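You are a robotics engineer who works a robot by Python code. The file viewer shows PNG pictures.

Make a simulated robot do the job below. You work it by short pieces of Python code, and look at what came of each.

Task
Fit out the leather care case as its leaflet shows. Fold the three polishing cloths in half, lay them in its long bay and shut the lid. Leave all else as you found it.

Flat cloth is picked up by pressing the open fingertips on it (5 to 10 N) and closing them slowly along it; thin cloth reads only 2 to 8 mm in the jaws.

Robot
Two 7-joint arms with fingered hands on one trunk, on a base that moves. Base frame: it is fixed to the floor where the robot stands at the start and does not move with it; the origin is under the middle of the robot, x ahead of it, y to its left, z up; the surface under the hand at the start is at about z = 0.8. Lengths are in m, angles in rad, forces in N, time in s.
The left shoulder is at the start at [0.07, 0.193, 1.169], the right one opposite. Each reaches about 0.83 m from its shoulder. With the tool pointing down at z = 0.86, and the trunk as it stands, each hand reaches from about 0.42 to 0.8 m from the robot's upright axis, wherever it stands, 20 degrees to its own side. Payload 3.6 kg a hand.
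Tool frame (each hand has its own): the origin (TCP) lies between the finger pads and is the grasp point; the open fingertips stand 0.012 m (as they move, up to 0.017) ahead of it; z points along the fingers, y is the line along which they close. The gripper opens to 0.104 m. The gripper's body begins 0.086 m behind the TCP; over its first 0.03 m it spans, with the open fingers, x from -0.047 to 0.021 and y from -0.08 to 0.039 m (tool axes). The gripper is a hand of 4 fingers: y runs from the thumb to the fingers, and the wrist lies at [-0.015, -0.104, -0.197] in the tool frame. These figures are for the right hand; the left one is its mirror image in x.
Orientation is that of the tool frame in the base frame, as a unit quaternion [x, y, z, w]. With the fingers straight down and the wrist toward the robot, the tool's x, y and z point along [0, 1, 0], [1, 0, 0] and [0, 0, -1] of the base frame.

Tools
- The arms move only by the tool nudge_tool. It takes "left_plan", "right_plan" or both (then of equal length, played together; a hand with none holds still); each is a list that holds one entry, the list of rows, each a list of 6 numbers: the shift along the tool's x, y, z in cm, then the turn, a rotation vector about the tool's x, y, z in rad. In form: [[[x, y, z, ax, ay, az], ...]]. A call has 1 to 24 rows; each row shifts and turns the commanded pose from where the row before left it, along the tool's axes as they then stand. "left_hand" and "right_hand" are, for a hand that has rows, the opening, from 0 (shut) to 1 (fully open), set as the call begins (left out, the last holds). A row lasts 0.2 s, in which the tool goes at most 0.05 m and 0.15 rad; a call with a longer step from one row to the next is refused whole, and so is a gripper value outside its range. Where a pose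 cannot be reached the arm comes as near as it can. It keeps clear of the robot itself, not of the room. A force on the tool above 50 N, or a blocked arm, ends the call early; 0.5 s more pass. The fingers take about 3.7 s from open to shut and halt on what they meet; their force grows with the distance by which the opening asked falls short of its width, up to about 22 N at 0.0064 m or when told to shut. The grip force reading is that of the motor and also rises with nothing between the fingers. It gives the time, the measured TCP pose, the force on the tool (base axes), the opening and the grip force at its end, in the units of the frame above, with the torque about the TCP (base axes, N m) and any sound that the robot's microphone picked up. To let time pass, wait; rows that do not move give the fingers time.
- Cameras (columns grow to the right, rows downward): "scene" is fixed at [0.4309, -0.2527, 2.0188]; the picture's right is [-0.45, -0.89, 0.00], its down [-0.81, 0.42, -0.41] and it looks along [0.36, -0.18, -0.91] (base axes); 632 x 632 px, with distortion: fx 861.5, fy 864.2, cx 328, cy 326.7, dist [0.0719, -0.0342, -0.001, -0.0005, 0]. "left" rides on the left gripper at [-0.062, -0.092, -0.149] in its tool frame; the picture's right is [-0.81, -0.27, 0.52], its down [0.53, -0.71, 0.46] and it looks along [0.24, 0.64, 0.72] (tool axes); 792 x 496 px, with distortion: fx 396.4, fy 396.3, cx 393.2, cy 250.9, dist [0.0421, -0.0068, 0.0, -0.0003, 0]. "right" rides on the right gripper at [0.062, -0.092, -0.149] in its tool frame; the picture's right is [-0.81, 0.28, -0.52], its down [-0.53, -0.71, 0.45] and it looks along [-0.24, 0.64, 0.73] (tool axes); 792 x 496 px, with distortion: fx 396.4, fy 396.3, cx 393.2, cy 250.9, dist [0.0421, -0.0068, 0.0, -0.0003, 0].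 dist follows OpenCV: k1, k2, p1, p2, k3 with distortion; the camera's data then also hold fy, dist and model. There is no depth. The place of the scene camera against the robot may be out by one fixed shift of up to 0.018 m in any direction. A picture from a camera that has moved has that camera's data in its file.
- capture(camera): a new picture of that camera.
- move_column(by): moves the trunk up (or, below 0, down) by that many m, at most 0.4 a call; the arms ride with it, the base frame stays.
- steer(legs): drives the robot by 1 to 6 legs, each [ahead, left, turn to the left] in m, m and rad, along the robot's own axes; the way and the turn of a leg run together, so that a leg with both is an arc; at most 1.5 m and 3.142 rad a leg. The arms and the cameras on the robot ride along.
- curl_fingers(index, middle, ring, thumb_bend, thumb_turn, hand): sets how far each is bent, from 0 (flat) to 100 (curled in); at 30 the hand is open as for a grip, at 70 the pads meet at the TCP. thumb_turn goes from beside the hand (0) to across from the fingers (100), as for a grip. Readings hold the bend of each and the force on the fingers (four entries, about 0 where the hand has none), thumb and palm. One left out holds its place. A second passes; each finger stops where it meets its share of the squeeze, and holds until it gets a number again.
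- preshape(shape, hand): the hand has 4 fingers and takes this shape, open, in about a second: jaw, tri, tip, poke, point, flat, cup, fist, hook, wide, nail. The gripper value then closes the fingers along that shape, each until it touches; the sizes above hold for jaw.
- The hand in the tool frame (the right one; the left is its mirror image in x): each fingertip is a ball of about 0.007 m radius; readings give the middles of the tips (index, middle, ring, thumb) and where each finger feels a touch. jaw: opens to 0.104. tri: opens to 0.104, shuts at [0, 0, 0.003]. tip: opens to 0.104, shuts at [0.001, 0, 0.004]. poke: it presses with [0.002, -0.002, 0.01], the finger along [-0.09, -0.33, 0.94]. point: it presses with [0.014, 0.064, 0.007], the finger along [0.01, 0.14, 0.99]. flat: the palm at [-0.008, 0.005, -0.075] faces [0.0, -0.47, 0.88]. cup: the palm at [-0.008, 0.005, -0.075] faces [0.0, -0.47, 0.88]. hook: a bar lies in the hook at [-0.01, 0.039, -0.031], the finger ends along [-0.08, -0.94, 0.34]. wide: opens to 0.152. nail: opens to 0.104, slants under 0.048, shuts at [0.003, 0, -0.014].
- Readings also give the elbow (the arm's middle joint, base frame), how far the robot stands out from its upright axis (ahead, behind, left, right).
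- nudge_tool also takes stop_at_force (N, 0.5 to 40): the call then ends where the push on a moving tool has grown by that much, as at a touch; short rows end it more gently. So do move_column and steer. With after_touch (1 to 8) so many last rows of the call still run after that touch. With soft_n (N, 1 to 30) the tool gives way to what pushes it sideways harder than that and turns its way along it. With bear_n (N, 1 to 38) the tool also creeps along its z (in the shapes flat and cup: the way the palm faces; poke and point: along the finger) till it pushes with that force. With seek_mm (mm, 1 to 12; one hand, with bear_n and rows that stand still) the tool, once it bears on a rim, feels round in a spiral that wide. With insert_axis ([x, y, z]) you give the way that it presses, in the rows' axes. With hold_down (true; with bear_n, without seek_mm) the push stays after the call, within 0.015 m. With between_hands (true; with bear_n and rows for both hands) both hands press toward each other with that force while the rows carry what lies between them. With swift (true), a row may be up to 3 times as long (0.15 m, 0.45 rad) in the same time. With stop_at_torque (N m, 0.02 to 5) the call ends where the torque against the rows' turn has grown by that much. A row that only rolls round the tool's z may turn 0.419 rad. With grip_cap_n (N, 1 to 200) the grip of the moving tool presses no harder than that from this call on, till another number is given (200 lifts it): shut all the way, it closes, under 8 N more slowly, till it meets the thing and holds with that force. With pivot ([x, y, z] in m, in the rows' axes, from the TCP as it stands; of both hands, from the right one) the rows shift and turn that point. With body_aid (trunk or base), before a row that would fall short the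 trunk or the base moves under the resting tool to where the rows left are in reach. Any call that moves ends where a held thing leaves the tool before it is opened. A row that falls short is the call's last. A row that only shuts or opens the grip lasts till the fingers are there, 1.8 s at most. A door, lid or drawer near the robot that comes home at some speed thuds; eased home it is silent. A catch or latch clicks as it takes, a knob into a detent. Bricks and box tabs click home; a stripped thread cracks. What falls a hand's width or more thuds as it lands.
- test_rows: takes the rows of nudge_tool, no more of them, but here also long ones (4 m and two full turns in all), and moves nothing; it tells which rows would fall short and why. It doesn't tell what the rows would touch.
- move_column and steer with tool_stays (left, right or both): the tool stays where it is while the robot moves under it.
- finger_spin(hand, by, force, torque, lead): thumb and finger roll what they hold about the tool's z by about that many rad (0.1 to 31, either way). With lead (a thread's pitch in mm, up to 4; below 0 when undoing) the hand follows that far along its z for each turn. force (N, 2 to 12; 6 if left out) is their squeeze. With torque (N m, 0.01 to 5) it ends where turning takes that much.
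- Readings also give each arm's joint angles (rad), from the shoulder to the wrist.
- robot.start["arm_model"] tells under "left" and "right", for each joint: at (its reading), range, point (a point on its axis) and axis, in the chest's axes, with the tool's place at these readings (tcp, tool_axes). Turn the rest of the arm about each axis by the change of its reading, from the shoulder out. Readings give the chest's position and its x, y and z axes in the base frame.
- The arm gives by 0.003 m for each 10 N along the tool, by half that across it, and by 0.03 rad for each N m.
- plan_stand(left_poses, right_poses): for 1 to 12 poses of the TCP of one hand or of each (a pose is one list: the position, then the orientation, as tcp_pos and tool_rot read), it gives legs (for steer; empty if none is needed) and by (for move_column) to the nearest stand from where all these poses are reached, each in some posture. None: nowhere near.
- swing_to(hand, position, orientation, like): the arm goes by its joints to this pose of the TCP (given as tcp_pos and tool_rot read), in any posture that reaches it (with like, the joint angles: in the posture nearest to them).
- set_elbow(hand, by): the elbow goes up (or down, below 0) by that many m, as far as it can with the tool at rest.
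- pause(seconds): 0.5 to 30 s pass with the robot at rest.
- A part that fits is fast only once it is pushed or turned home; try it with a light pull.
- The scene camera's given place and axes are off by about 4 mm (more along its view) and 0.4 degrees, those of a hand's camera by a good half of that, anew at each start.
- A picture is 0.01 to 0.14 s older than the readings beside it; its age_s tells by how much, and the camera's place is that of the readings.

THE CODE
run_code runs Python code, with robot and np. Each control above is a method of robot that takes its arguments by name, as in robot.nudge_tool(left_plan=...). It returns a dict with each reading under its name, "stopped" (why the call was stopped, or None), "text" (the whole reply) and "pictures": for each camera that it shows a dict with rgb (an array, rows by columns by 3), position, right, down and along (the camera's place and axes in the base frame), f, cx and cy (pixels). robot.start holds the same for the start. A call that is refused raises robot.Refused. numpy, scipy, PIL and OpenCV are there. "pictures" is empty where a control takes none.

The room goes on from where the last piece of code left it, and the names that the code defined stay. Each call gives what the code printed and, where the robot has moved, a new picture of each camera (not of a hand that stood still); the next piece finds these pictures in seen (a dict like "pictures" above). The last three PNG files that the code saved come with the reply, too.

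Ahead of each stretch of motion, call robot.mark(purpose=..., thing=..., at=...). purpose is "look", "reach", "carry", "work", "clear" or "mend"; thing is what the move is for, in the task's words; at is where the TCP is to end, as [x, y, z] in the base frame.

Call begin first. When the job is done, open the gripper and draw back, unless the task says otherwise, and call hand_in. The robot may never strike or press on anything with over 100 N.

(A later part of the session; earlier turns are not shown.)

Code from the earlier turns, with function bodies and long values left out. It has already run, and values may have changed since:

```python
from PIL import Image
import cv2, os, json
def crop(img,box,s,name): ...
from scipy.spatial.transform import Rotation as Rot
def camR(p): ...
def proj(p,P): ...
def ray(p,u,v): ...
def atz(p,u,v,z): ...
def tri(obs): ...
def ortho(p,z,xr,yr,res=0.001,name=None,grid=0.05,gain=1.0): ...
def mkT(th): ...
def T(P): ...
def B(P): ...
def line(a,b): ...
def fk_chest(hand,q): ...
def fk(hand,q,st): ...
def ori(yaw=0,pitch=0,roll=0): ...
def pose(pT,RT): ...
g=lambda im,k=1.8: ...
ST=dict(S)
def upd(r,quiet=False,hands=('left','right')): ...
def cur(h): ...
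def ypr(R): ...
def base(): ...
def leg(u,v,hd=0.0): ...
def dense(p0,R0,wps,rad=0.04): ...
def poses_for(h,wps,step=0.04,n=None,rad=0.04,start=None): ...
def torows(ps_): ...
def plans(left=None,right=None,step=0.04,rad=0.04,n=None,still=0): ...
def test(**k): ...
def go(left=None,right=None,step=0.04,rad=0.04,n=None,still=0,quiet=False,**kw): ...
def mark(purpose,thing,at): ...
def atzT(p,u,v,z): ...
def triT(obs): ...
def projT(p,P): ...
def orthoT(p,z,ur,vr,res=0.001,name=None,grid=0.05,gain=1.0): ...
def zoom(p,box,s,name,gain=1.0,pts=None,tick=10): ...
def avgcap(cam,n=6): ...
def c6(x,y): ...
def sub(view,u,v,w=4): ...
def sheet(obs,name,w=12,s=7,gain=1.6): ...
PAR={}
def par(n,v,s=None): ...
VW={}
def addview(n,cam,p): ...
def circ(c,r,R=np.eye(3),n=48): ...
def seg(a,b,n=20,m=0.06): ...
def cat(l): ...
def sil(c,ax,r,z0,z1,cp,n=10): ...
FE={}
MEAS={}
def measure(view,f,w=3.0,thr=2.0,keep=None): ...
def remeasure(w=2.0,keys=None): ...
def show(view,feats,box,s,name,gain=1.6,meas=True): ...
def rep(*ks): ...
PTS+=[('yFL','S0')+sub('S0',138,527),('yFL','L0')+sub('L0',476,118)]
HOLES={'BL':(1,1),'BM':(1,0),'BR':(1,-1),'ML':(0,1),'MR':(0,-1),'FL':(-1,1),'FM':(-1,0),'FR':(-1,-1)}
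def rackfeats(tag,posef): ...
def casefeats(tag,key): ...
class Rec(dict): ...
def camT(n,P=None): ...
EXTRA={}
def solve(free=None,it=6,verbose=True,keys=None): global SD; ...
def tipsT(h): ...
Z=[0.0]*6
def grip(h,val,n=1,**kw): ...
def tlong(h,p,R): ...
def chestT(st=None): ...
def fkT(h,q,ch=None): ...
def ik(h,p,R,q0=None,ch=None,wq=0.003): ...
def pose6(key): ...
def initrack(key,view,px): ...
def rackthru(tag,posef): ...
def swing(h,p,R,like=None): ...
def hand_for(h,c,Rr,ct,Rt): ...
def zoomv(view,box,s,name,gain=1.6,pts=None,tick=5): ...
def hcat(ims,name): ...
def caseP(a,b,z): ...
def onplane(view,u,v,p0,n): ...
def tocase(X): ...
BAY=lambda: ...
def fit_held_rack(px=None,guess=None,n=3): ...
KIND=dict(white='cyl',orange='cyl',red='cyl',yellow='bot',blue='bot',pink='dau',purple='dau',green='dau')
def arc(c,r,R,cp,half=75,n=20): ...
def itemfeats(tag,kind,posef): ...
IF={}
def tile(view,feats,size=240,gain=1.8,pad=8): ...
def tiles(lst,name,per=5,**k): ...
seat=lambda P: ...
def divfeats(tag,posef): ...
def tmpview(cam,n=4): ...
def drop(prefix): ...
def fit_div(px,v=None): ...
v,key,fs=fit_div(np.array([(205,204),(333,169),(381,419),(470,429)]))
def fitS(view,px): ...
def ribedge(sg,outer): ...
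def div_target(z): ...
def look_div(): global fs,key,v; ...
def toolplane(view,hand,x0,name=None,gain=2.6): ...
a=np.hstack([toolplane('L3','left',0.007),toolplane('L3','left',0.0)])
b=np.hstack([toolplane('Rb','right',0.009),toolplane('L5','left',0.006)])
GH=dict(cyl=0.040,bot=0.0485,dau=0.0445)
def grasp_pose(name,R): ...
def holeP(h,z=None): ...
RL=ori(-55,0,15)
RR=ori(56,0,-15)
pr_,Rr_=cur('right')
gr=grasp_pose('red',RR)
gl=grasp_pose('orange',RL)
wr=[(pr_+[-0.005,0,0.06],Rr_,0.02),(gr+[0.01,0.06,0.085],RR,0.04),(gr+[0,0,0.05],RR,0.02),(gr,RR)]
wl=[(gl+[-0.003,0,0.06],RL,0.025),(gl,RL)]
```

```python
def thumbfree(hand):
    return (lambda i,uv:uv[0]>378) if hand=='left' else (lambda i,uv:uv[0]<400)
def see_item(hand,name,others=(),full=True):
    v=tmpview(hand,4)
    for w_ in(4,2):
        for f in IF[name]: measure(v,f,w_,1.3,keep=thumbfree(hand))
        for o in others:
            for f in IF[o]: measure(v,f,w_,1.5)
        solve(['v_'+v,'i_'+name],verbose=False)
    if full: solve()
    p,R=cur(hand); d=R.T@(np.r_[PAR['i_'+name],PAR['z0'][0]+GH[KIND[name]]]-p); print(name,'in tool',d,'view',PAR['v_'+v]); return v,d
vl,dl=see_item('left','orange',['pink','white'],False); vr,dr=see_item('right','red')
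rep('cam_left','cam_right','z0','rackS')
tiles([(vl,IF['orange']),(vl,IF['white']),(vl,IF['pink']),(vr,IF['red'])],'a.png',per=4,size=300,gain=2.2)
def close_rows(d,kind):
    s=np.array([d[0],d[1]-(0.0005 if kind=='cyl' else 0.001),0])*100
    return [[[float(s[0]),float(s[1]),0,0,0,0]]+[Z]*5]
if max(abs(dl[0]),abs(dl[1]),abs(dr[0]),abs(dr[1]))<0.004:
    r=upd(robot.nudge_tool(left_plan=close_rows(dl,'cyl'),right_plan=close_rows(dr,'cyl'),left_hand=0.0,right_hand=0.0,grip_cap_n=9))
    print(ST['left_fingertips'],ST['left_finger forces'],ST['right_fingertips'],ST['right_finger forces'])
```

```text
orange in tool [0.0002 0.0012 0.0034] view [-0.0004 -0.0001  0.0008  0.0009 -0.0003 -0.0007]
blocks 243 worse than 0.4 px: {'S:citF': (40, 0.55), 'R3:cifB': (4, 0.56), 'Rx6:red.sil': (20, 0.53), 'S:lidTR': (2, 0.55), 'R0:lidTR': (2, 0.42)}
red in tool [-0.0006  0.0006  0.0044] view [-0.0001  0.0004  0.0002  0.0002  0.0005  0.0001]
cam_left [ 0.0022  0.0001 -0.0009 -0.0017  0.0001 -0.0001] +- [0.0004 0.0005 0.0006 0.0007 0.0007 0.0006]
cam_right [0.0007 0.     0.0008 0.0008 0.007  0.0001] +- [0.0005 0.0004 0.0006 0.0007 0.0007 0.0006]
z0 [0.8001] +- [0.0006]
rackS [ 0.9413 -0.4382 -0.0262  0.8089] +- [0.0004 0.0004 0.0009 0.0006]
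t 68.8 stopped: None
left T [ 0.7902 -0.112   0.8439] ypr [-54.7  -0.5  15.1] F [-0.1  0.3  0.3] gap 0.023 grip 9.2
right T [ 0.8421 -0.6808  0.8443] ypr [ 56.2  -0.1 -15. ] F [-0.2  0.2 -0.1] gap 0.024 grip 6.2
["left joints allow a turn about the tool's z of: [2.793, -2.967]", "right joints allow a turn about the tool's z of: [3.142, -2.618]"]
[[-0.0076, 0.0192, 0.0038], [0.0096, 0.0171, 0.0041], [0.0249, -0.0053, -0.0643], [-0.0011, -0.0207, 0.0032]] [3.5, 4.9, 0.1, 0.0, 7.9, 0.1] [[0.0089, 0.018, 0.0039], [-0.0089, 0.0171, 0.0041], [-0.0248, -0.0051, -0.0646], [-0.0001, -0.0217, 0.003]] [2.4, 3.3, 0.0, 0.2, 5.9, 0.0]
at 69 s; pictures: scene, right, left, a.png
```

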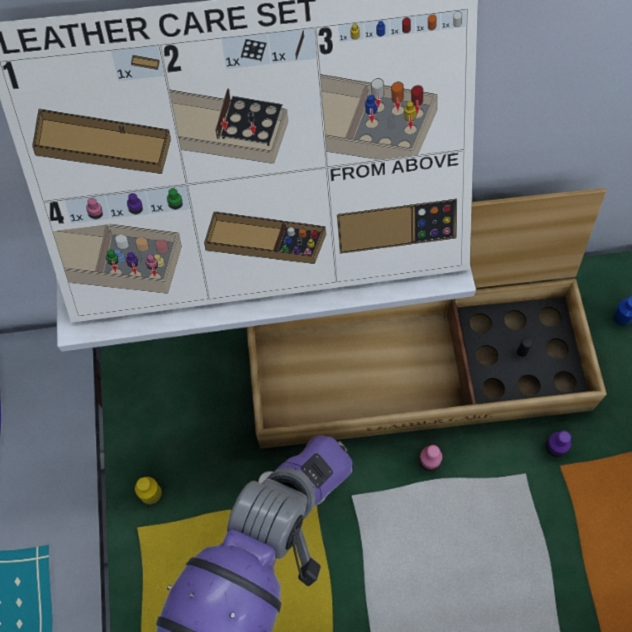

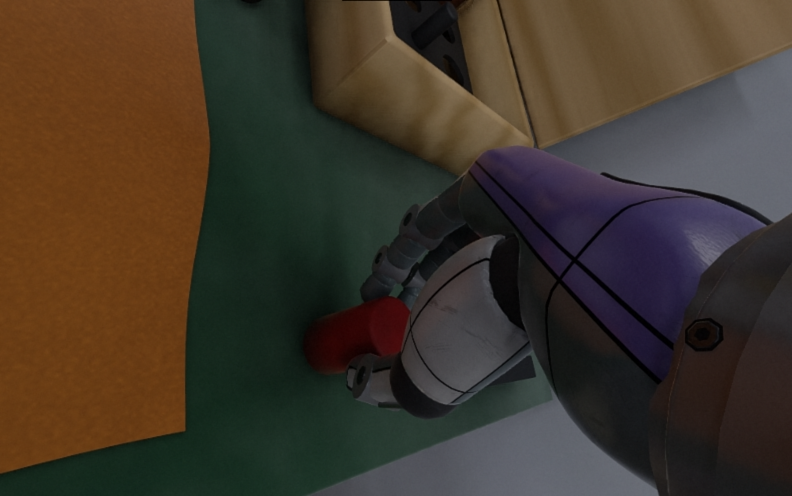

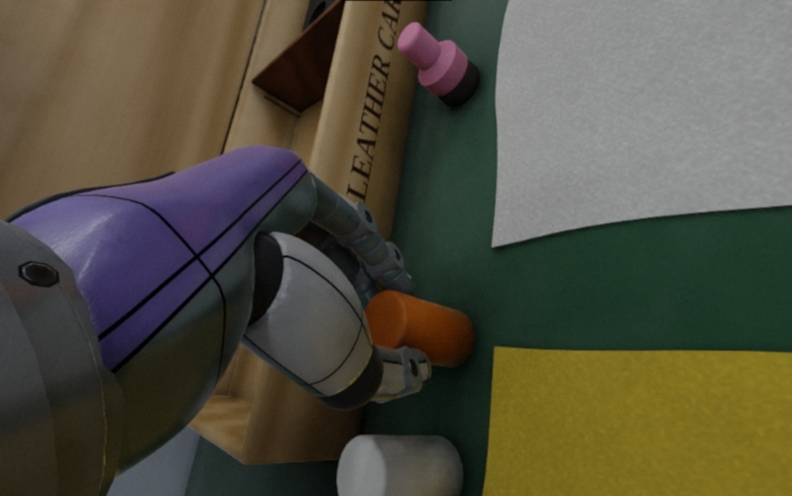

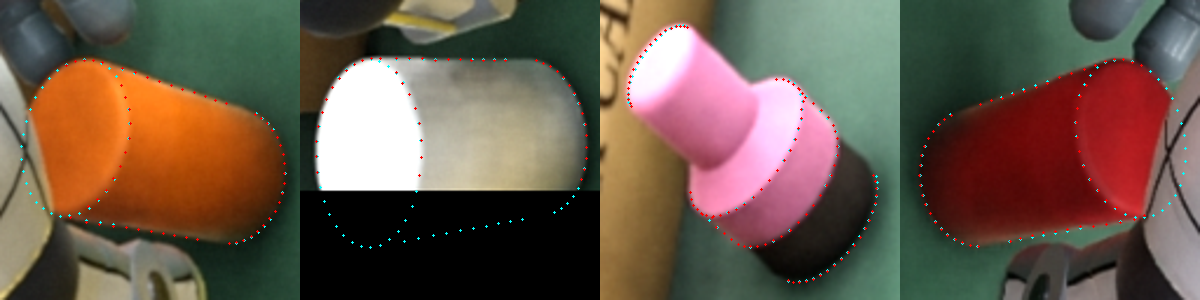

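```python
HELD={}
def took(hand,name):
    p,R=cur(hand); HELD[hand]=dict(name=name,c=R.T@(np.r_[PAR['i_'+name],PAR['z0']]-p),R=R.T.copy(),g=R.T@(np.r_[PAR['i_'+name],PAR['z0'][0]+GH[KIND[name]]]-p))
took('left','orange'); took('right','red')
def held_pose(hand):
    p,R=cur(hand); return p+R@HELD[hand]['c'],R@HELD[hand]['R']
def upright(Rr):
    z=Rr[:,2]; ax=np.cross(z,[0,0,1.]); s=np.linalg.norm(ax); return Rot.from_rotvec(ax/max(s,1e-9)*np.arcsin(s)).as_matrix()
def tcp_for(hand,base_pt,Rt=None,level=True):
    H=HELD[hand]; R=cur(hand)[1] if Rt is None else Rt
    if level: R=upright(R@H['R'])@R
    return np.array(base_pt)-R@H['c'],R
def inpoly(poly):
    poly=np.array(poly,np.float32); return lambda uv:cv2.pointPolygonTest(poly,(float(uv[0]),float(uv[1])),False)>=0
HANDL=[(0,215),(240,140),(305,140),(375,195),(420,275),(418,297),(385,292),(372,300),(378,343),(428,343),(440,372),(425,400),(385,410),(340,420),(250,365),(120,496),(0,496)]
def handmask(hand):
    f=inpoly(HANDL); return (lambda uv:f(uv)) if hand=='left' else (lambda uv:f((780-uv[0],uv[1]+5)))
def occluded(X,cp,cyls):
    "is the ray from the camera to X blocked by a case wall, the divider or an upright cylinder (centre, r, z0, z1)"
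    s=np.linspace(0.0,0.6,90)[1:,None]; Q=X+s*(cp-X); A=(Q-caseP(0,0,0))@mkT(PAR['case0'][2]); a,b,z=A.T
    wall=(z<0.070)&(abs(a)<0.093)&(abs(b)<0.246)&((abs(a)>0.0835)|(abs(b)>0.2365)|((abs(b+0.060)<0.003)&(z<0.066)))
    if wall.any(): return True
    for c_,r_,z0_,z1_ in cyls:
        if ((np.linalg.norm(Q[:,:2]-c_[:2],axis=1)<r_+0.0012)&(Q[:,2]>z0_-.001)&(Q[:,2]<z1_+.001)).any(): return True
    return False
PLACED={}
def item_cyls(name,c):
    k=KIND[name]; d=PAR[k]
    return [(c,d[0],c[2],c[2]+d[1])]+([] if k=='cyl' else [(c,d[2],c[2],c[2]+d[3]),(c,0.012,c[2],c[2]+d[1]+0.004)])
def look_held(hand,hole,fig='a.png'):
    H=HELD[hand]; name=H['name']; kind=KIND[name]; v=tmpview(hand,5); key='held'; p,R=cur(hand); drop(key); hm=handmask(hand)
    c,Rr=held_pose(hand); rv=-Rot.from_matrix(upright(Rr)).as_rotvec(); par(key,np.r_[c,rv],[.004]*3+[.15,.15,1e-4])
    fs=itemfeats(key,kind,pose6(key)); g0=p+R@H['g']
    EXTRA['grip']=lambda P:(P[key][:3]+cv2.Rodrigues(P[key][3:])[0][:,2]*GH[kind]-g0)/np.array([.0015,.0015,.0007])
    cp=camT(v)['position']
    for w_ in(7,5,3,2,1.5):
        for f in fs:
            X=FE[f](PAR,cp)[0]; measure(v,f,w_ if not f.endswith(('top','ring','sh')) else min(w_,3),1.2,keep=lambda i,uv,X=X:not hm(uv) and not occluded(X[i],cp,[]))
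        solve([key],verbose=False,keys=[q for q in MEAS if q[1].startswith(key+'.')])
    c=PAR[key][:3]; cy=item_cyls(name,c)+[(holeP('ML')*0+PAR['rackS'][[0,1,3]],0.007,0.82,0.862)]
    for n_,h_ in PLACED.items(): cy+=item_cyls(n_,holeP(h_))
    rk='rackN'; drop('rN'); par(rk,PAR['rackS'],[.002,.002,.02,.0005]); rackthru('rN',lambda P:(P[rk][[0,1,3]],mkT(P[rk][2]))); rs=['rN'+h_ for h_ in HOLES if h_ not in PLACED.values()]+['rNeB','rNeR','rNeL']
    for w_ in(4,2.5,1.5):
        for f in rs:
            X=FE[f](PAR,cp)[0]; measure(v,f,w_,1.0,keep=lambda i,uv,X=X:not hm(uv) and not occluded(X[i]+[0,0,0.0045],cp,cy))
        solve([rk],verbose=False,keys=[q for q in MEAS if q[1].startswith('rN')])
    s=PAR[rk]; d=PAR['rackd']; hp=s[[0,1,3]]+mkT(s[2])@np.array([HOLES[hole][0]*d[2],HOLES[hole][1]*d[2],0])
    c,Rr=pose6(key)(PAR); H['c']=R.T@(c-p); H['R']=R.T@Rr
    print(name,'base',c,'sd',SD[key][:3],'tilt',np.degrees(PAR[key][3:5]).round(1),'| hole',hp,'rack',s,'sd',SD[rk],'| off mm',((c-hp)*1000).round(1))
    show(v,fs+rs,(300,150,700,496) if hand=='left' else (90,150,490,496),3,fig,2.6)
    drop(key); drop('rN'); EXTRA.pop('grip'); PAR.pop(rk); PAR.pop('v_'+v)
    return hp
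p,R=cur('left'); pe,Re=tcp_for('left',holeP('BM',0.835),RL)
w=[(p+[0,0,0.075],R,0.03),([0.815,-0.40,0.925],Re,0.06),([0.90,-0.455,0.923],Re,0.03),([pe[0],pe[1]-0.003,0.919],Re,0.02),(pe,Re)]
if test(left=w):
    mark('carry','orange bottle',pe-[0,0,0.026]); r=go(left=w); print(ST['left_fingertips']); hp=look_held('left','BM')
```

```text
17 rows: every row is in reach
t 72.8 stopped: None
left T [ 0.9923 -0.4404  0.88  ] ypr [-55.1  -0.1  15. ] F [-0.1  0.4 -0.1] gap 0.0232 grip 9.3
["left joints allow a turn about the tool's z of: [0.175, -1.571]"]
[[-0.0096, 0.0178, 0.0039], [0.0096, 0.0171, 0.0041], [0.0253, -0.0035, -0.065], [0.0004, -0.0213, 0.0027]]
orange base [ 0.9918 -0.4421  0.8363] sd [0.0003 0.0001 0.0005] tilt [-2.4  1.3] | hole [ 0.9933 -0.4393  0.808 ] rack [ 0.9414 -0.438  -0.0242  0.808 ] sd [0.     0.     0.0003 0.0001] | off mm [-1.5 -2.8 28.3]
at 73 s; pictures: scene, left, a.png
```

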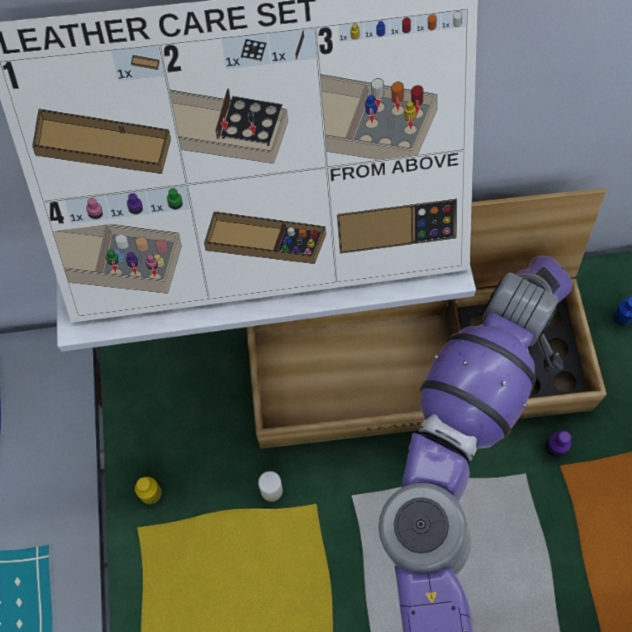

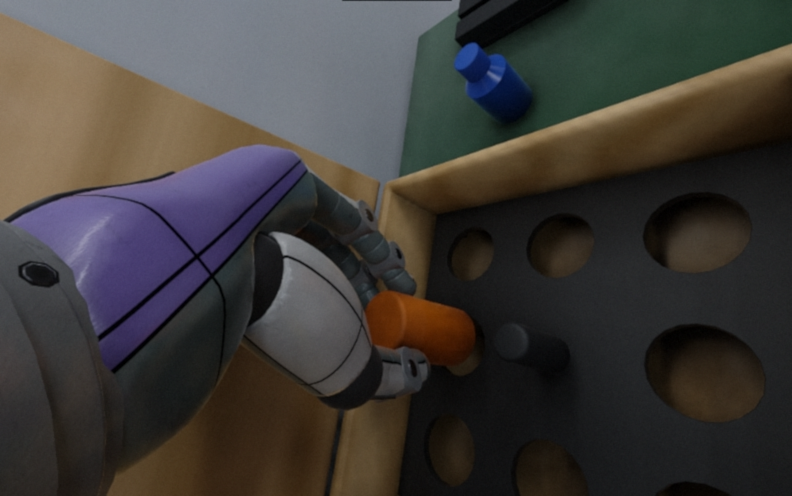

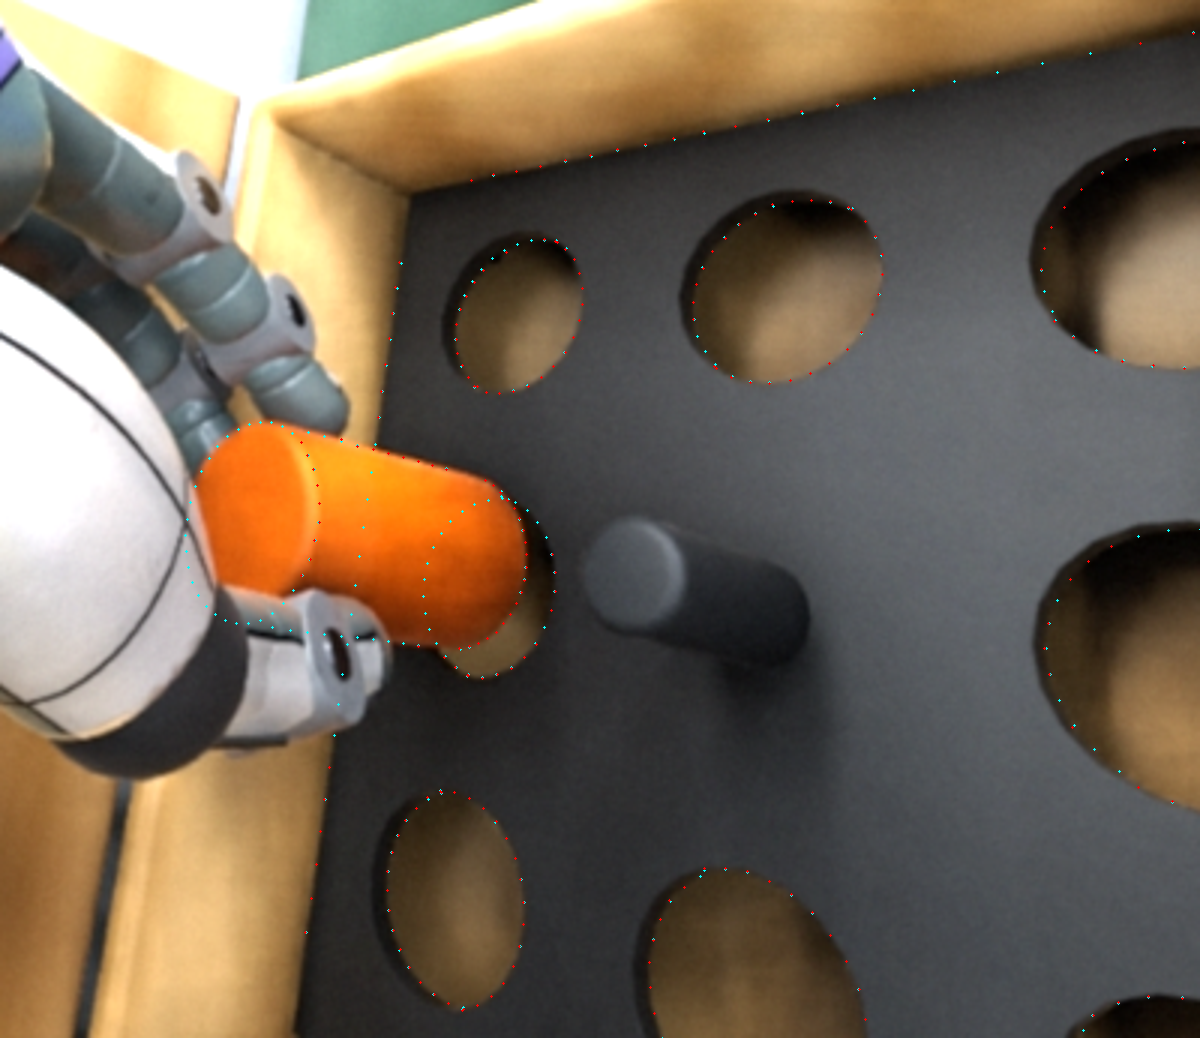

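```python
def insert(hand,hp,zend,level=True,force=3):
    p1,R1=tcp_for(hand,np.r_[hp[:2],hp[2]+0.0245],level=level); p2,_=tcp_for(hand,np.r_[hp[:2],hp[2]+zend],level=level)
    a=poses_for(hand,[(p1,R1)],n=2); b=poses_for(hand,[(p2,R1)],step=0.005,start=a[-1])
    r=upd(robot.nudge_tool(**{hand+'_plan':[torows(a+b[1:])]},stop_at_force=force),hands=[hand])
    c,Rr=held_pose(hand); print('base above floor mm',((c-hp)*1000).round(1)); return c-hp
d=insert('left',hp,-0.0005)
```

```text
t 74.9 stopped: None
left T [ 0.9929 -0.4386  0.8517] ypr [-55.1  -1.6  17.4] F [-0.4  0.7 -0.1] gap 0.0232 grip 6.2
["left joints allow a turn about the tool's z of: [0.175, -1.571]"]
base above floor mm [ 0.   1.  -0.1]
at 75 s; pictures: scene, left
```

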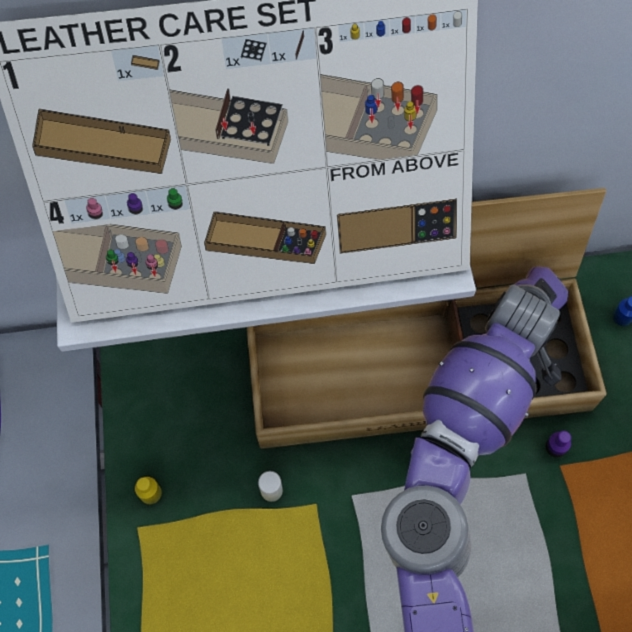

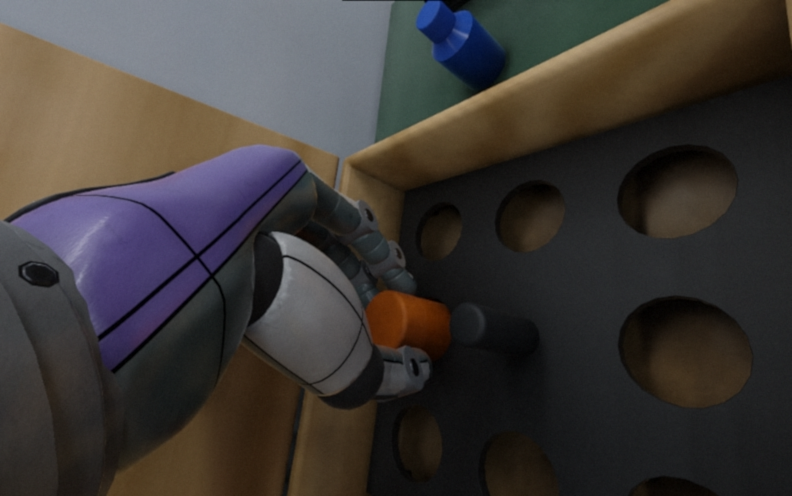

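```python
PLACED['orange']='BM'
gl=grasp_pose('white',RL)
mark('clear','orange bottle',gl); r=grip('left',0.335)
p,R=cur('left')
wl=[(p+[-0.002,0,0.045],R,0.02),([0.88,-0.42,0.905],RL,0.05),([0.79,-0.2,0.91],RL,0.05),(gl+[0,0,0.055],RL,0.025),(gl,RL)]
p,R=cur('right'); pe,Re=tcp_for('right',holeP('BR',0.835),RR)
wr=[(p+[0,0,0.08],R,0.03),([pe[0]-0.002,pe[1],0.926],Re,0.02),(pe,Re)]
if test(left=wl,right=wr):
    mark('carry','red bottle',pe-[0,0,0.022])
    a=plans(left=wl,right=wr)
    # the fingers widen only once they are out of the case
    n=len(a['left_plan'][0]); print(n)
    r=upd(robot.nudge_tool(left_plan=[a['left_plan'][0][:4]],right_plan=[a['right_plan'][0][:4]]),quiet=True) if False else None
    r=upd(robot.nudge_tool(**a,left_hand=0.40)); hp=look_held('right','BR')
```

```text
t 76.4 stopped: None
left T [ 0.9912 -0.4382  0.8507] ypr [-55.3  -1.6  17.5] F [-6.3  2.6 -0.1] gap 0.0329 grip 0.0
["left joints allow a turn about the tool's z of: [0.175, -1.571]"]
[[-0.0089, 0.0234, 0.0034], [0.0094, 0.021, 0.0036], [0.0253, -0.0035, -0.065], [-0.0011, -0.0262, 0.003]] [0.1, 6.4, 0.0, 0.0, 0.0, 0.0]
17 rows: every row is in reach
17
t 80.3 stopped: None
left T [ 0.7887 -0.0519  0.8435] ypr [-54.9  -0.1  14.7] F [0.2 0.5 0.3] gap 0.0418 grip 0.0
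right T [ 0.9929 -0.4919  0.8799] ypr [ 55.9  -0.1 -15.2] F [-0.1 -0.1 -0.4] gap 0.0235 grip 5.9
["left joints allow a turn about the tool's z of: [2.618, -3.142]", "right joints allow a turn about the tool's z of: [2.094, -0.349]"]
red base [ 0.9944 -0.4926  0.8354] sd [0.0003 0.0001 0.0004] tilt [-0.1 -0.8] | hole [ 0.9934 -0.4917  0.8083] rack [ 0.9426 -0.4386 -0.0218  0.8083] sd [0.     0.     0.0003 0.    ] | off mm [ 1.  -0.9 27.1]
at 80 s; pictures: scene, right, left, a.png
```

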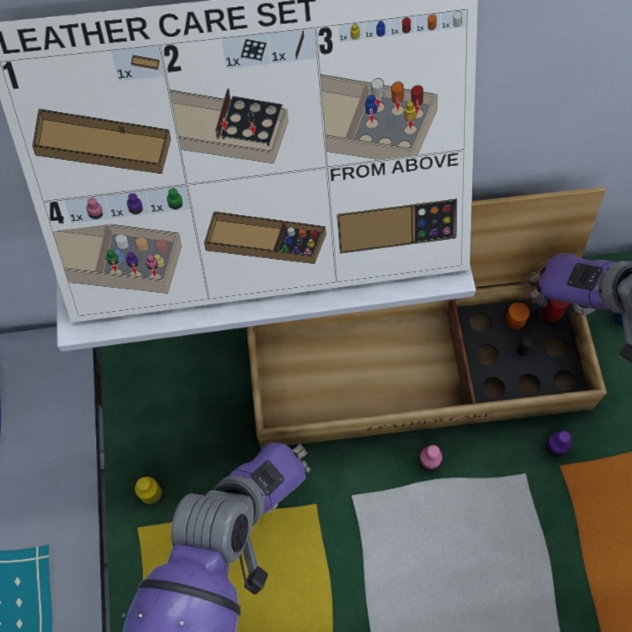

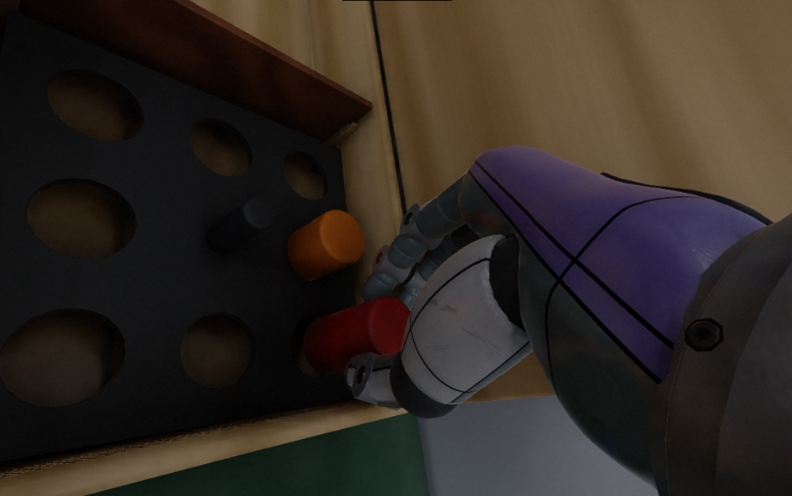

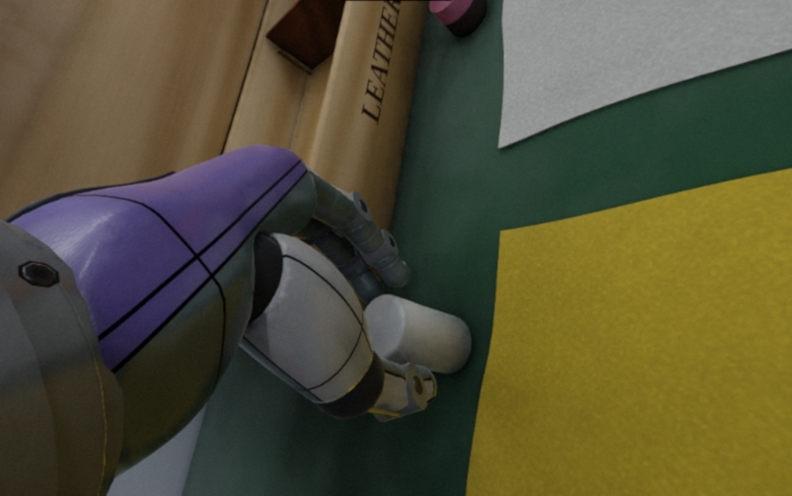

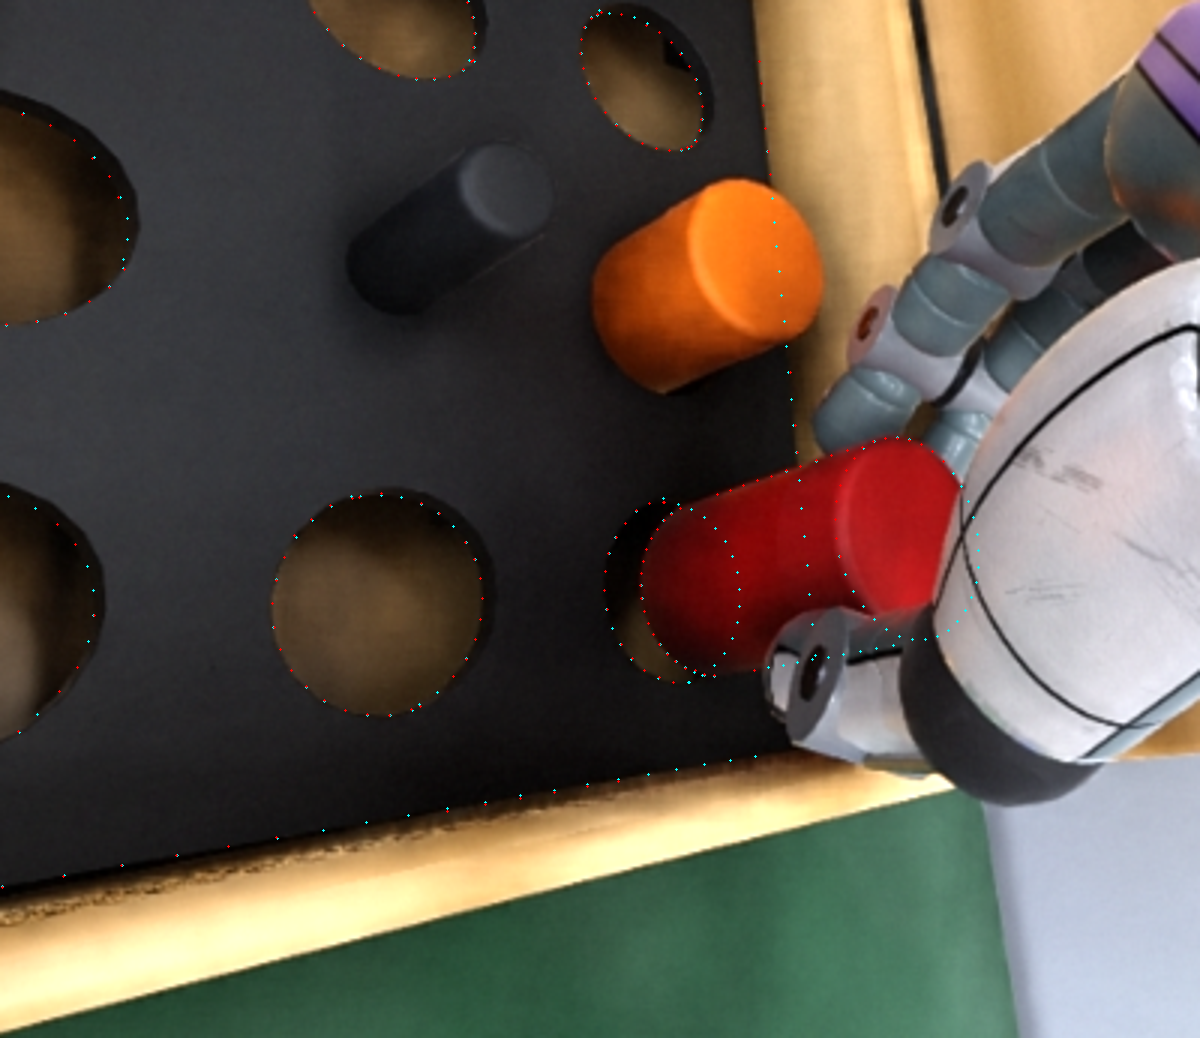

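```python
def refit_case():
    v=tmpview('scene',6); ks=[]; out={}
    for vv in('Sa',v):
        par('caseN',PAR['case0'],[.005,.005,.02]); casefeats('cN','caseN')
        for w_ in(3,1.5):
            measure(vv,'cNobF',w_,3,keep=lambda i,uv:uv[0]>335); measure(vv,'cNitF',w_,3,keep=lambda i,uv:335<uv[0]); measure(vv,'cNotR',w_,3,keep=lambda i,uv:uv[1]>350); measure(vv,'cNotL',w_,3,keep=lambda i,uv:335<uv[1]<415)
            solve(['caseN'],verbose=False,keys=[q for q in MEAS if q[1].startswith('cN')])
        out[vv]=PAR['caseN'].copy(); drop('cN'); PAR.pop('caseN')
    print('case moved by',out[v]-out['Sa']); return out[v]-out['Sa']
dc=refit_case()
def insert(hand,hp,zend,dyaw=0,force=3):
    Rn=mkT(np.radians(dyaw))@cur(hand)[1]
    p1,R1=tcp_for(hand,np.r_[hp[:2],hp[2]+0.0245],Rn); p2,_=tcp_for(hand,np.r_[hp[:2],hp[2]+zend],Rn)
    a=poses_for(hand,[(p1,R1)],n=2); b=poses_for(hand,[(p2,R1)],step=0.005,start=a[-1])
    r=upd(robot.nudge_tool(**{hand+'_plan':[torows(a+b[1:])]},stop_at_force=force),hands=[hand])
    c,Rr=held_pose(hand); print('base from hole bottom mm',((c-hp)*1000).round(1)); return c-hp
d=insert('right',hp,0.008,dyaw=2)
```

```text
case moved by [ 0.0009 -0.0003  0.0039]
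t 82.3 stopped: None
right T [ 0.9916 -0.4913  0.8606] ypr [ 57.5  -0.4 -14.4] F [-0.3 -0.1 -0.3] gap 0.0235 grip 6.7
["right joints allow a turn about the tool's z of: [2.094, -0.349]"]
base from hole bottom mm [-0.8 -0.2  7.8]
at 82 s; pictures: scene, right
```

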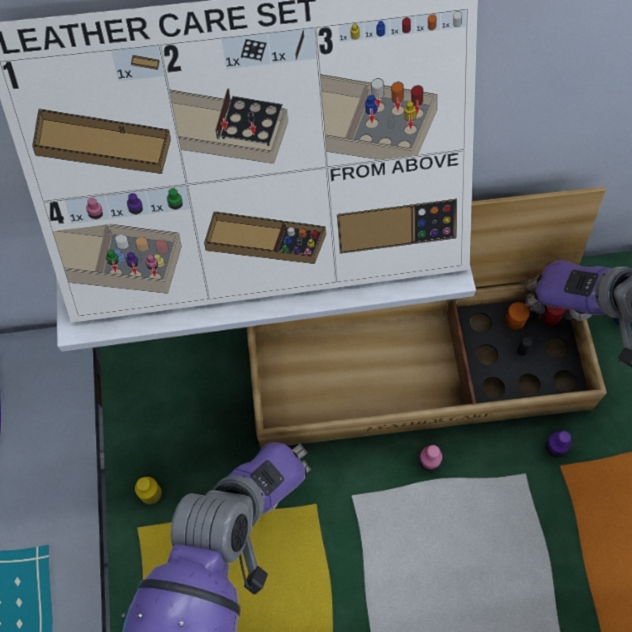

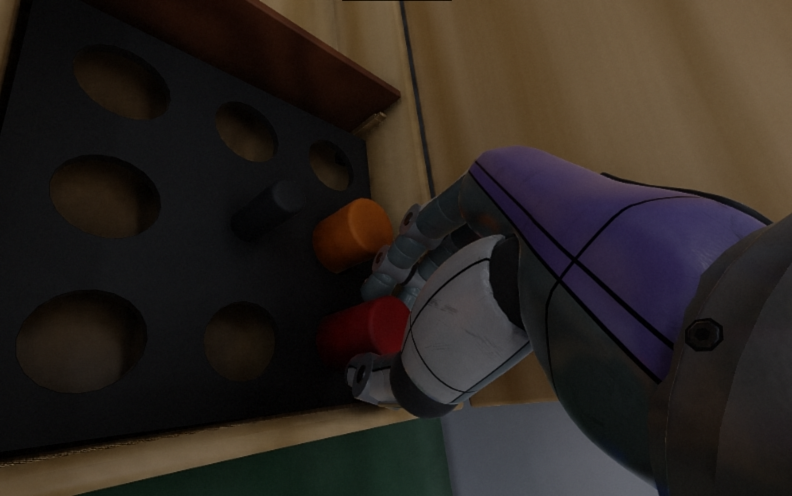

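```python
MEAS.clear(); PTS.clear()
PAR['case0']+=dc; PAR['rackS'][:]=[0.9425,-0.4384,-0.0218,0.8083]
def see_item(hand,name):
    v=tmpview(hand,4); par('i_'+name,PAR['i_'+name],0.002); hm=handmask(hand)
    for w_ in(5,3,2):
        for f in IF[name]: measure(v,f,w_ if f.endswith(('sil','base')) else min(3,w_),1.3,keep=lambda i,uv:not hm(uv))
        solve(['i_'+name],verbose=False)
    tiles([(v,IF[name])],f'{hand}.png',per=1,size=300,gain=2.2); MEAS.clear()
    p,R=cur(hand); d=R.T@(np.r_[PAR['i_'+name],PAR['z0'][0]+GH[KIND[name]]]-p); print(name,'in tool',d); return d
dl=see_item('left','white')
assert abs(dl[:2]).max()<0.004
mark('carry','red bottle',cur('right')[0])
r=upd(robot.nudge_tool(left_plan=close_rows(dl,'cyl'),right_plan=[[Z]*6],left_hand=0.0,right_hand=0.30,grip_cap_n=9))
print(ST['left_fingertips'],ST['left_finger forces'],ST['right_fingertips'],ST['right_finger forces']); took('left','white'); PLACED['red']='BR'
```

```text
white in tool [ 0.0009 -0.0007  0.0041]
t 84.0 stopped: None
left T [ 0.789  -0.0504  0.8436] ypr [-54.8  -0.1  14.7] F [0.1 0.4 0.1] gap 0.0216 grip 8.8
right T [ 0.9916 -0.491   0.8606] ypr [ 57.5  -0.4 -14.4] F [-0.4  0.8 -0.1] gap 0.0302 grip 0.0
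["left joints allow a turn about the tool's z of: [2.618, -3.142]", "right joints allow a turn about the tool's z of: [2.094, -0.349]"]
[[-0.0093, 0.0181, 0.0035], [0.0087, 0.018, 0.004], [0.0242, -0.0064, -0.0628], [-0.0002, -0.0208, 0.0029]] [4.6, 3.5, 0.1, 0.0, 8.6, 0.0] [[0.0094, 0.021, 0.0036], [-0.0088, 0.0207, 0.005], [-0.025, -0.0036, -0.0664], [0.0008, -0.0241, 0.0029]] [0.0, 0.0, 0.1, 0.0, 0.6, 0.1]
at 84 s; pictures: scene, right, left, left.png
```

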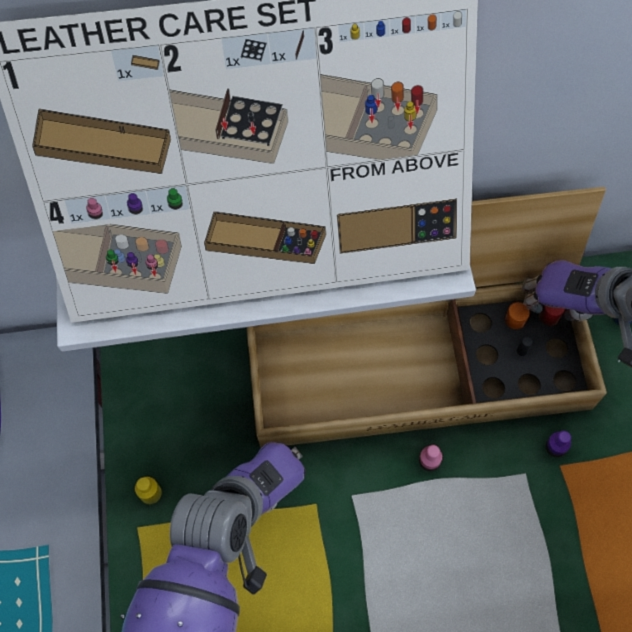

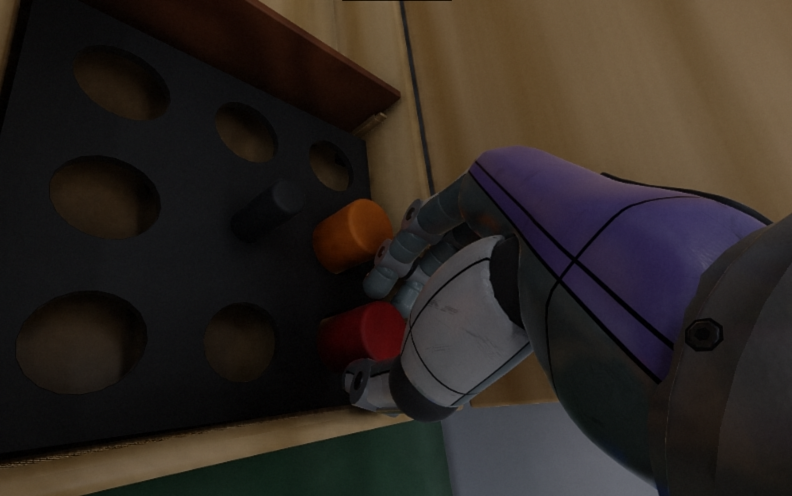

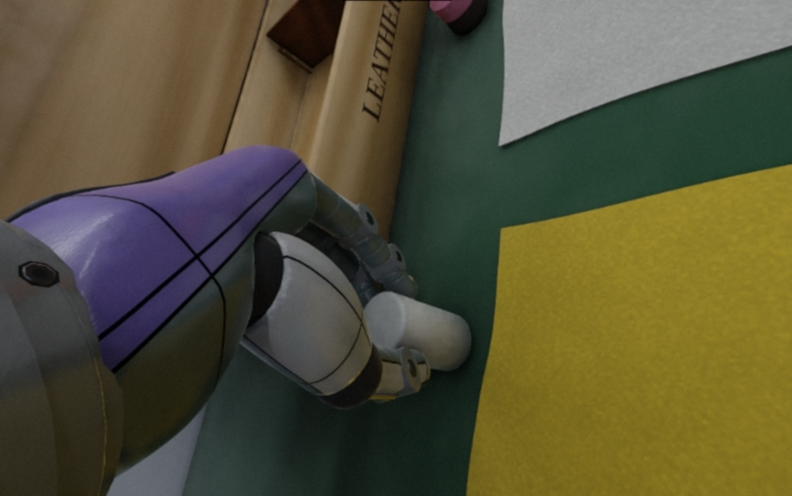

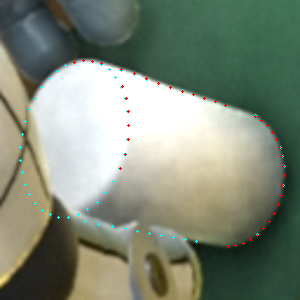

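```python
GH['bot']=0.0475
RB=ori(5,0,0); gr=grasp_pose('blue',RB)
p,R=cur('right')
wr=[(p+[-0.002,0,0.04],R,0.015),(gr+[0,0.02,0.055],RB,0.02),(gr+[0,0,0.035],RB,0.01),(gr,RB)]
p,R=cur('left'); RL2=ori(-62,0,15); pe,Re=tcp_for('left',holeP('BL',0.835),RL2)
wl=[(p+[0,0,0.075],R,0.03),([0.81,-0.33,0.925],Re,0.06),([0.895,pe[1],0.924],Re,0.012),([0.915,pe[1],0.892],Re,0.012),([pe[0],pe[1],0.889],Re,0.008),(pe,Re)]
if test(left=wl,right=wr,step=0.033):
    mark('carry','white bottle',pe-[0,0,0.024]); r=go(left=wl,right=wr,step=0.033); hp=look_held('left','BL')
```

```text
19 rows: every row is in reach
t 88.3 stopped: None
left T [ 0.9947 -0.3868  0.8799] ypr [-61.9   0.   15. ] F [0.2 0.4 0. ] gap 0.0216 grip 9.3
right T [ 0.9888 -0.6098  0.8513] ypr [ 5.3 -0.1  0.1] F [ 0.1 -0.3  0. ] gap 0.0324 grip 0.0
["left joints allow a turn about the tool's z of: [0.175, -2.094]", "right joints allow a turn about the tool's z of: [1.222, -0.698]"]
white base [ 0.9971 -0.3864  0.8363] sd [0.0003 0.0001 0.0005] tilt [ 0.3 -1. ] | hole [ 0.9959 -0.3875  0.8083] rack [ 0.9428 -0.4383 -0.0212  0.8083] sd [0.     0.     0.0004 0.0001] | off mm [ 1.2  1.1 28. ]
at 88 s; pictures: scene, right, left, a.png
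```

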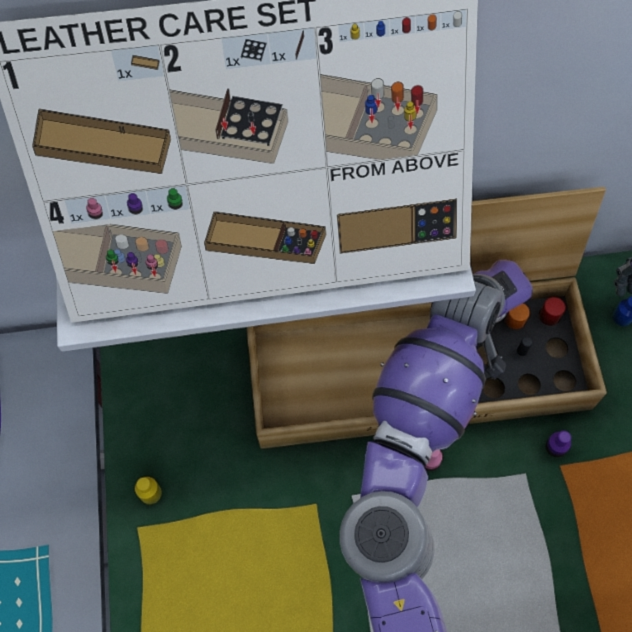

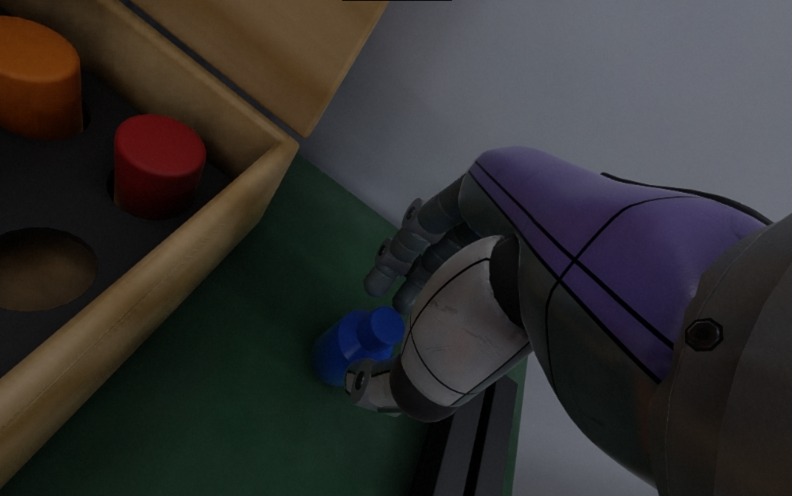

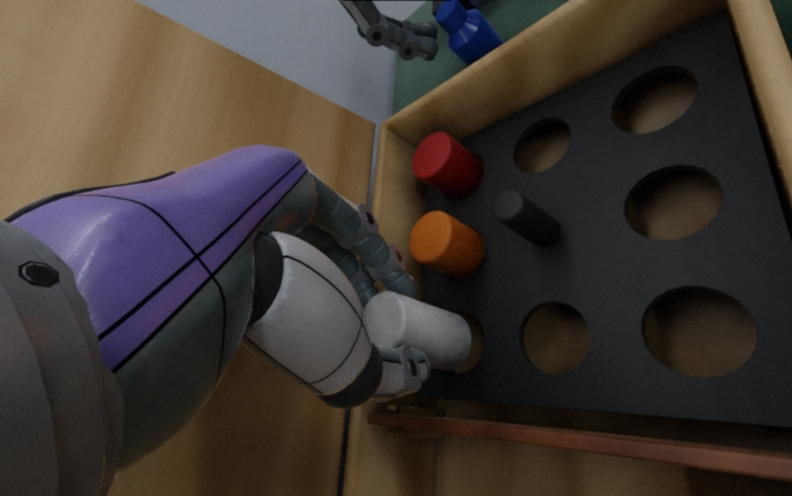

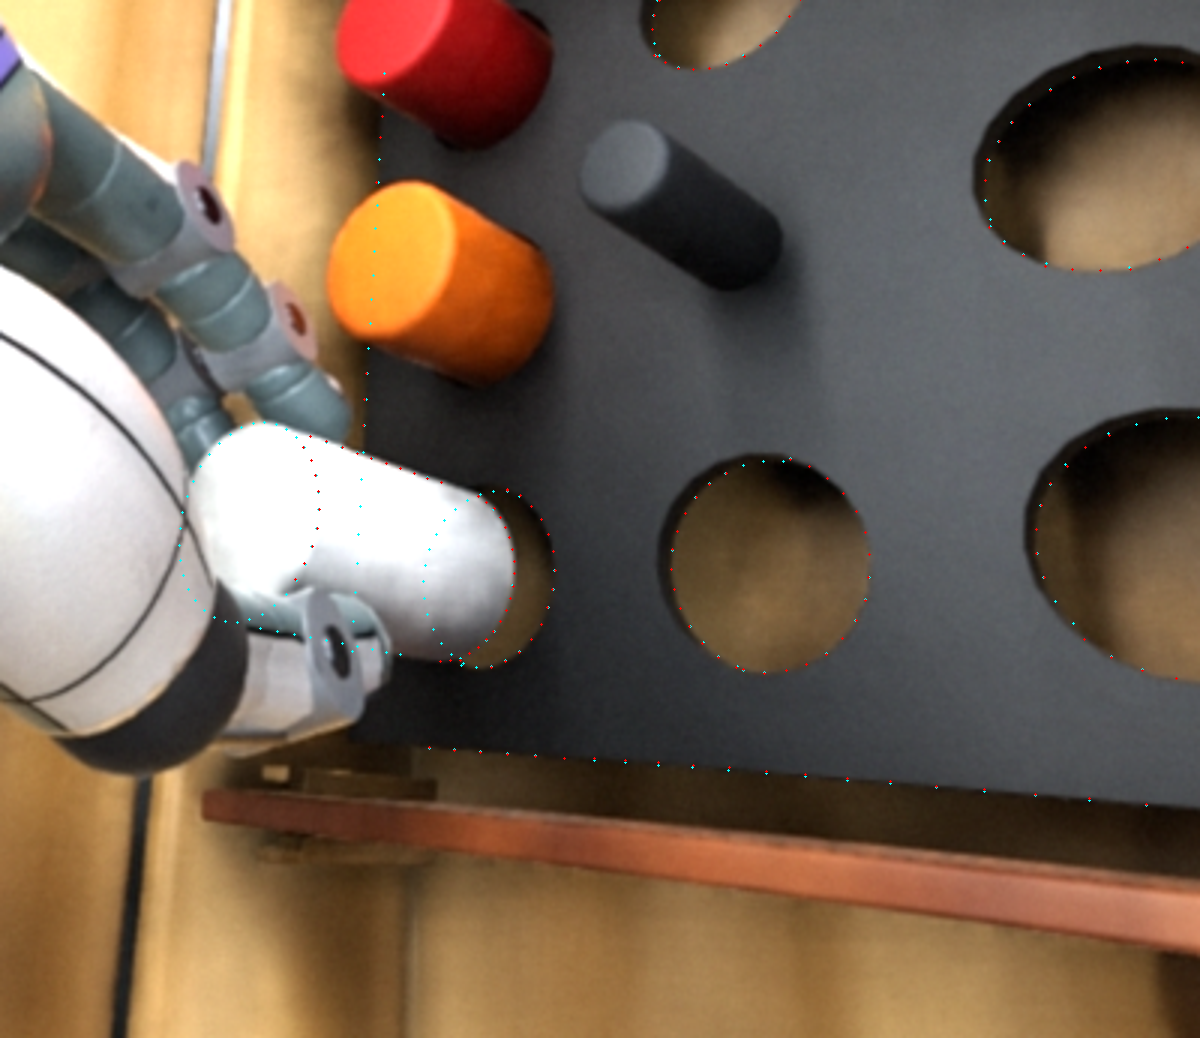

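```python
d=insert('left',hp,0.006,dyaw=-1)
assert d[2]<0.009
dr=see_item('right','blue'); assert abs(dr[:2]).max()<0.004
r=upd(robot.nudge_tool(right_plan=close_rows(dr,'bot'),left_plan=[[Z]*6],left_hand=0.30,right_hand=0.0,grip_cap_n=8))
print(ST['left_fingertips'],ST['left_finger forces'],ST['right_fingertips'],ST['right_finger forces']); took('right','blue'); PLACED['white']='BL'
```

```text
t 90.3 stopped: None
left T [ 0.9945 -0.3873  0.8573] ypr [-62.8  -0.2  14. ] F [ 0.3  0.4 -0.1] gap 0.0224 grip 8.8
["left joints allow a turn about the tool's z of: [0.175, -1.92]"]
base from hole bottom mm [0.4 0.4 5.4]
blue in tool [0.0009 0.0002 0.0036]
t 92.0 stopped: None
left T [ 0.9944 -0.3873  0.8578] ypr [-62.8  -0.2  14. ] F [0.2 0.7 0.3] gap 0.0302 grip 0.1
right T [ 0.9882 -0.6086  0.8516] ypr [ 5.3 -0.1  0.1] F [-0.1 -0.6  1.6] gap 0.0108 grip 7.7
["left joints allow a turn about the tool's z of: [0.175, -1.92]", "right joints allow a turn about the tool's z of: [1.222, -0.873]"]
[[-0.0079, 0.0219, 0.0035], [0.0081, 0.0224, 0.0034], [0.0257, -0.005, -0.0642], [0.0007, -0.0237, 0.0028]] [0.3, 0.0, 0.0, 0.0, 0.0, 0.0] [[0.0095, 0.0105, 0.0046], [-0.009, 0.0129, 0.0042], [-0.0252, -0.0073, -0.0591], [-0.0006, -0.0132, 0.0031]] [3.1, 5.5, 0.1, 0.0, 7.0, 0.0]
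at 92 s; pictures: scene, right, left, right.png
```

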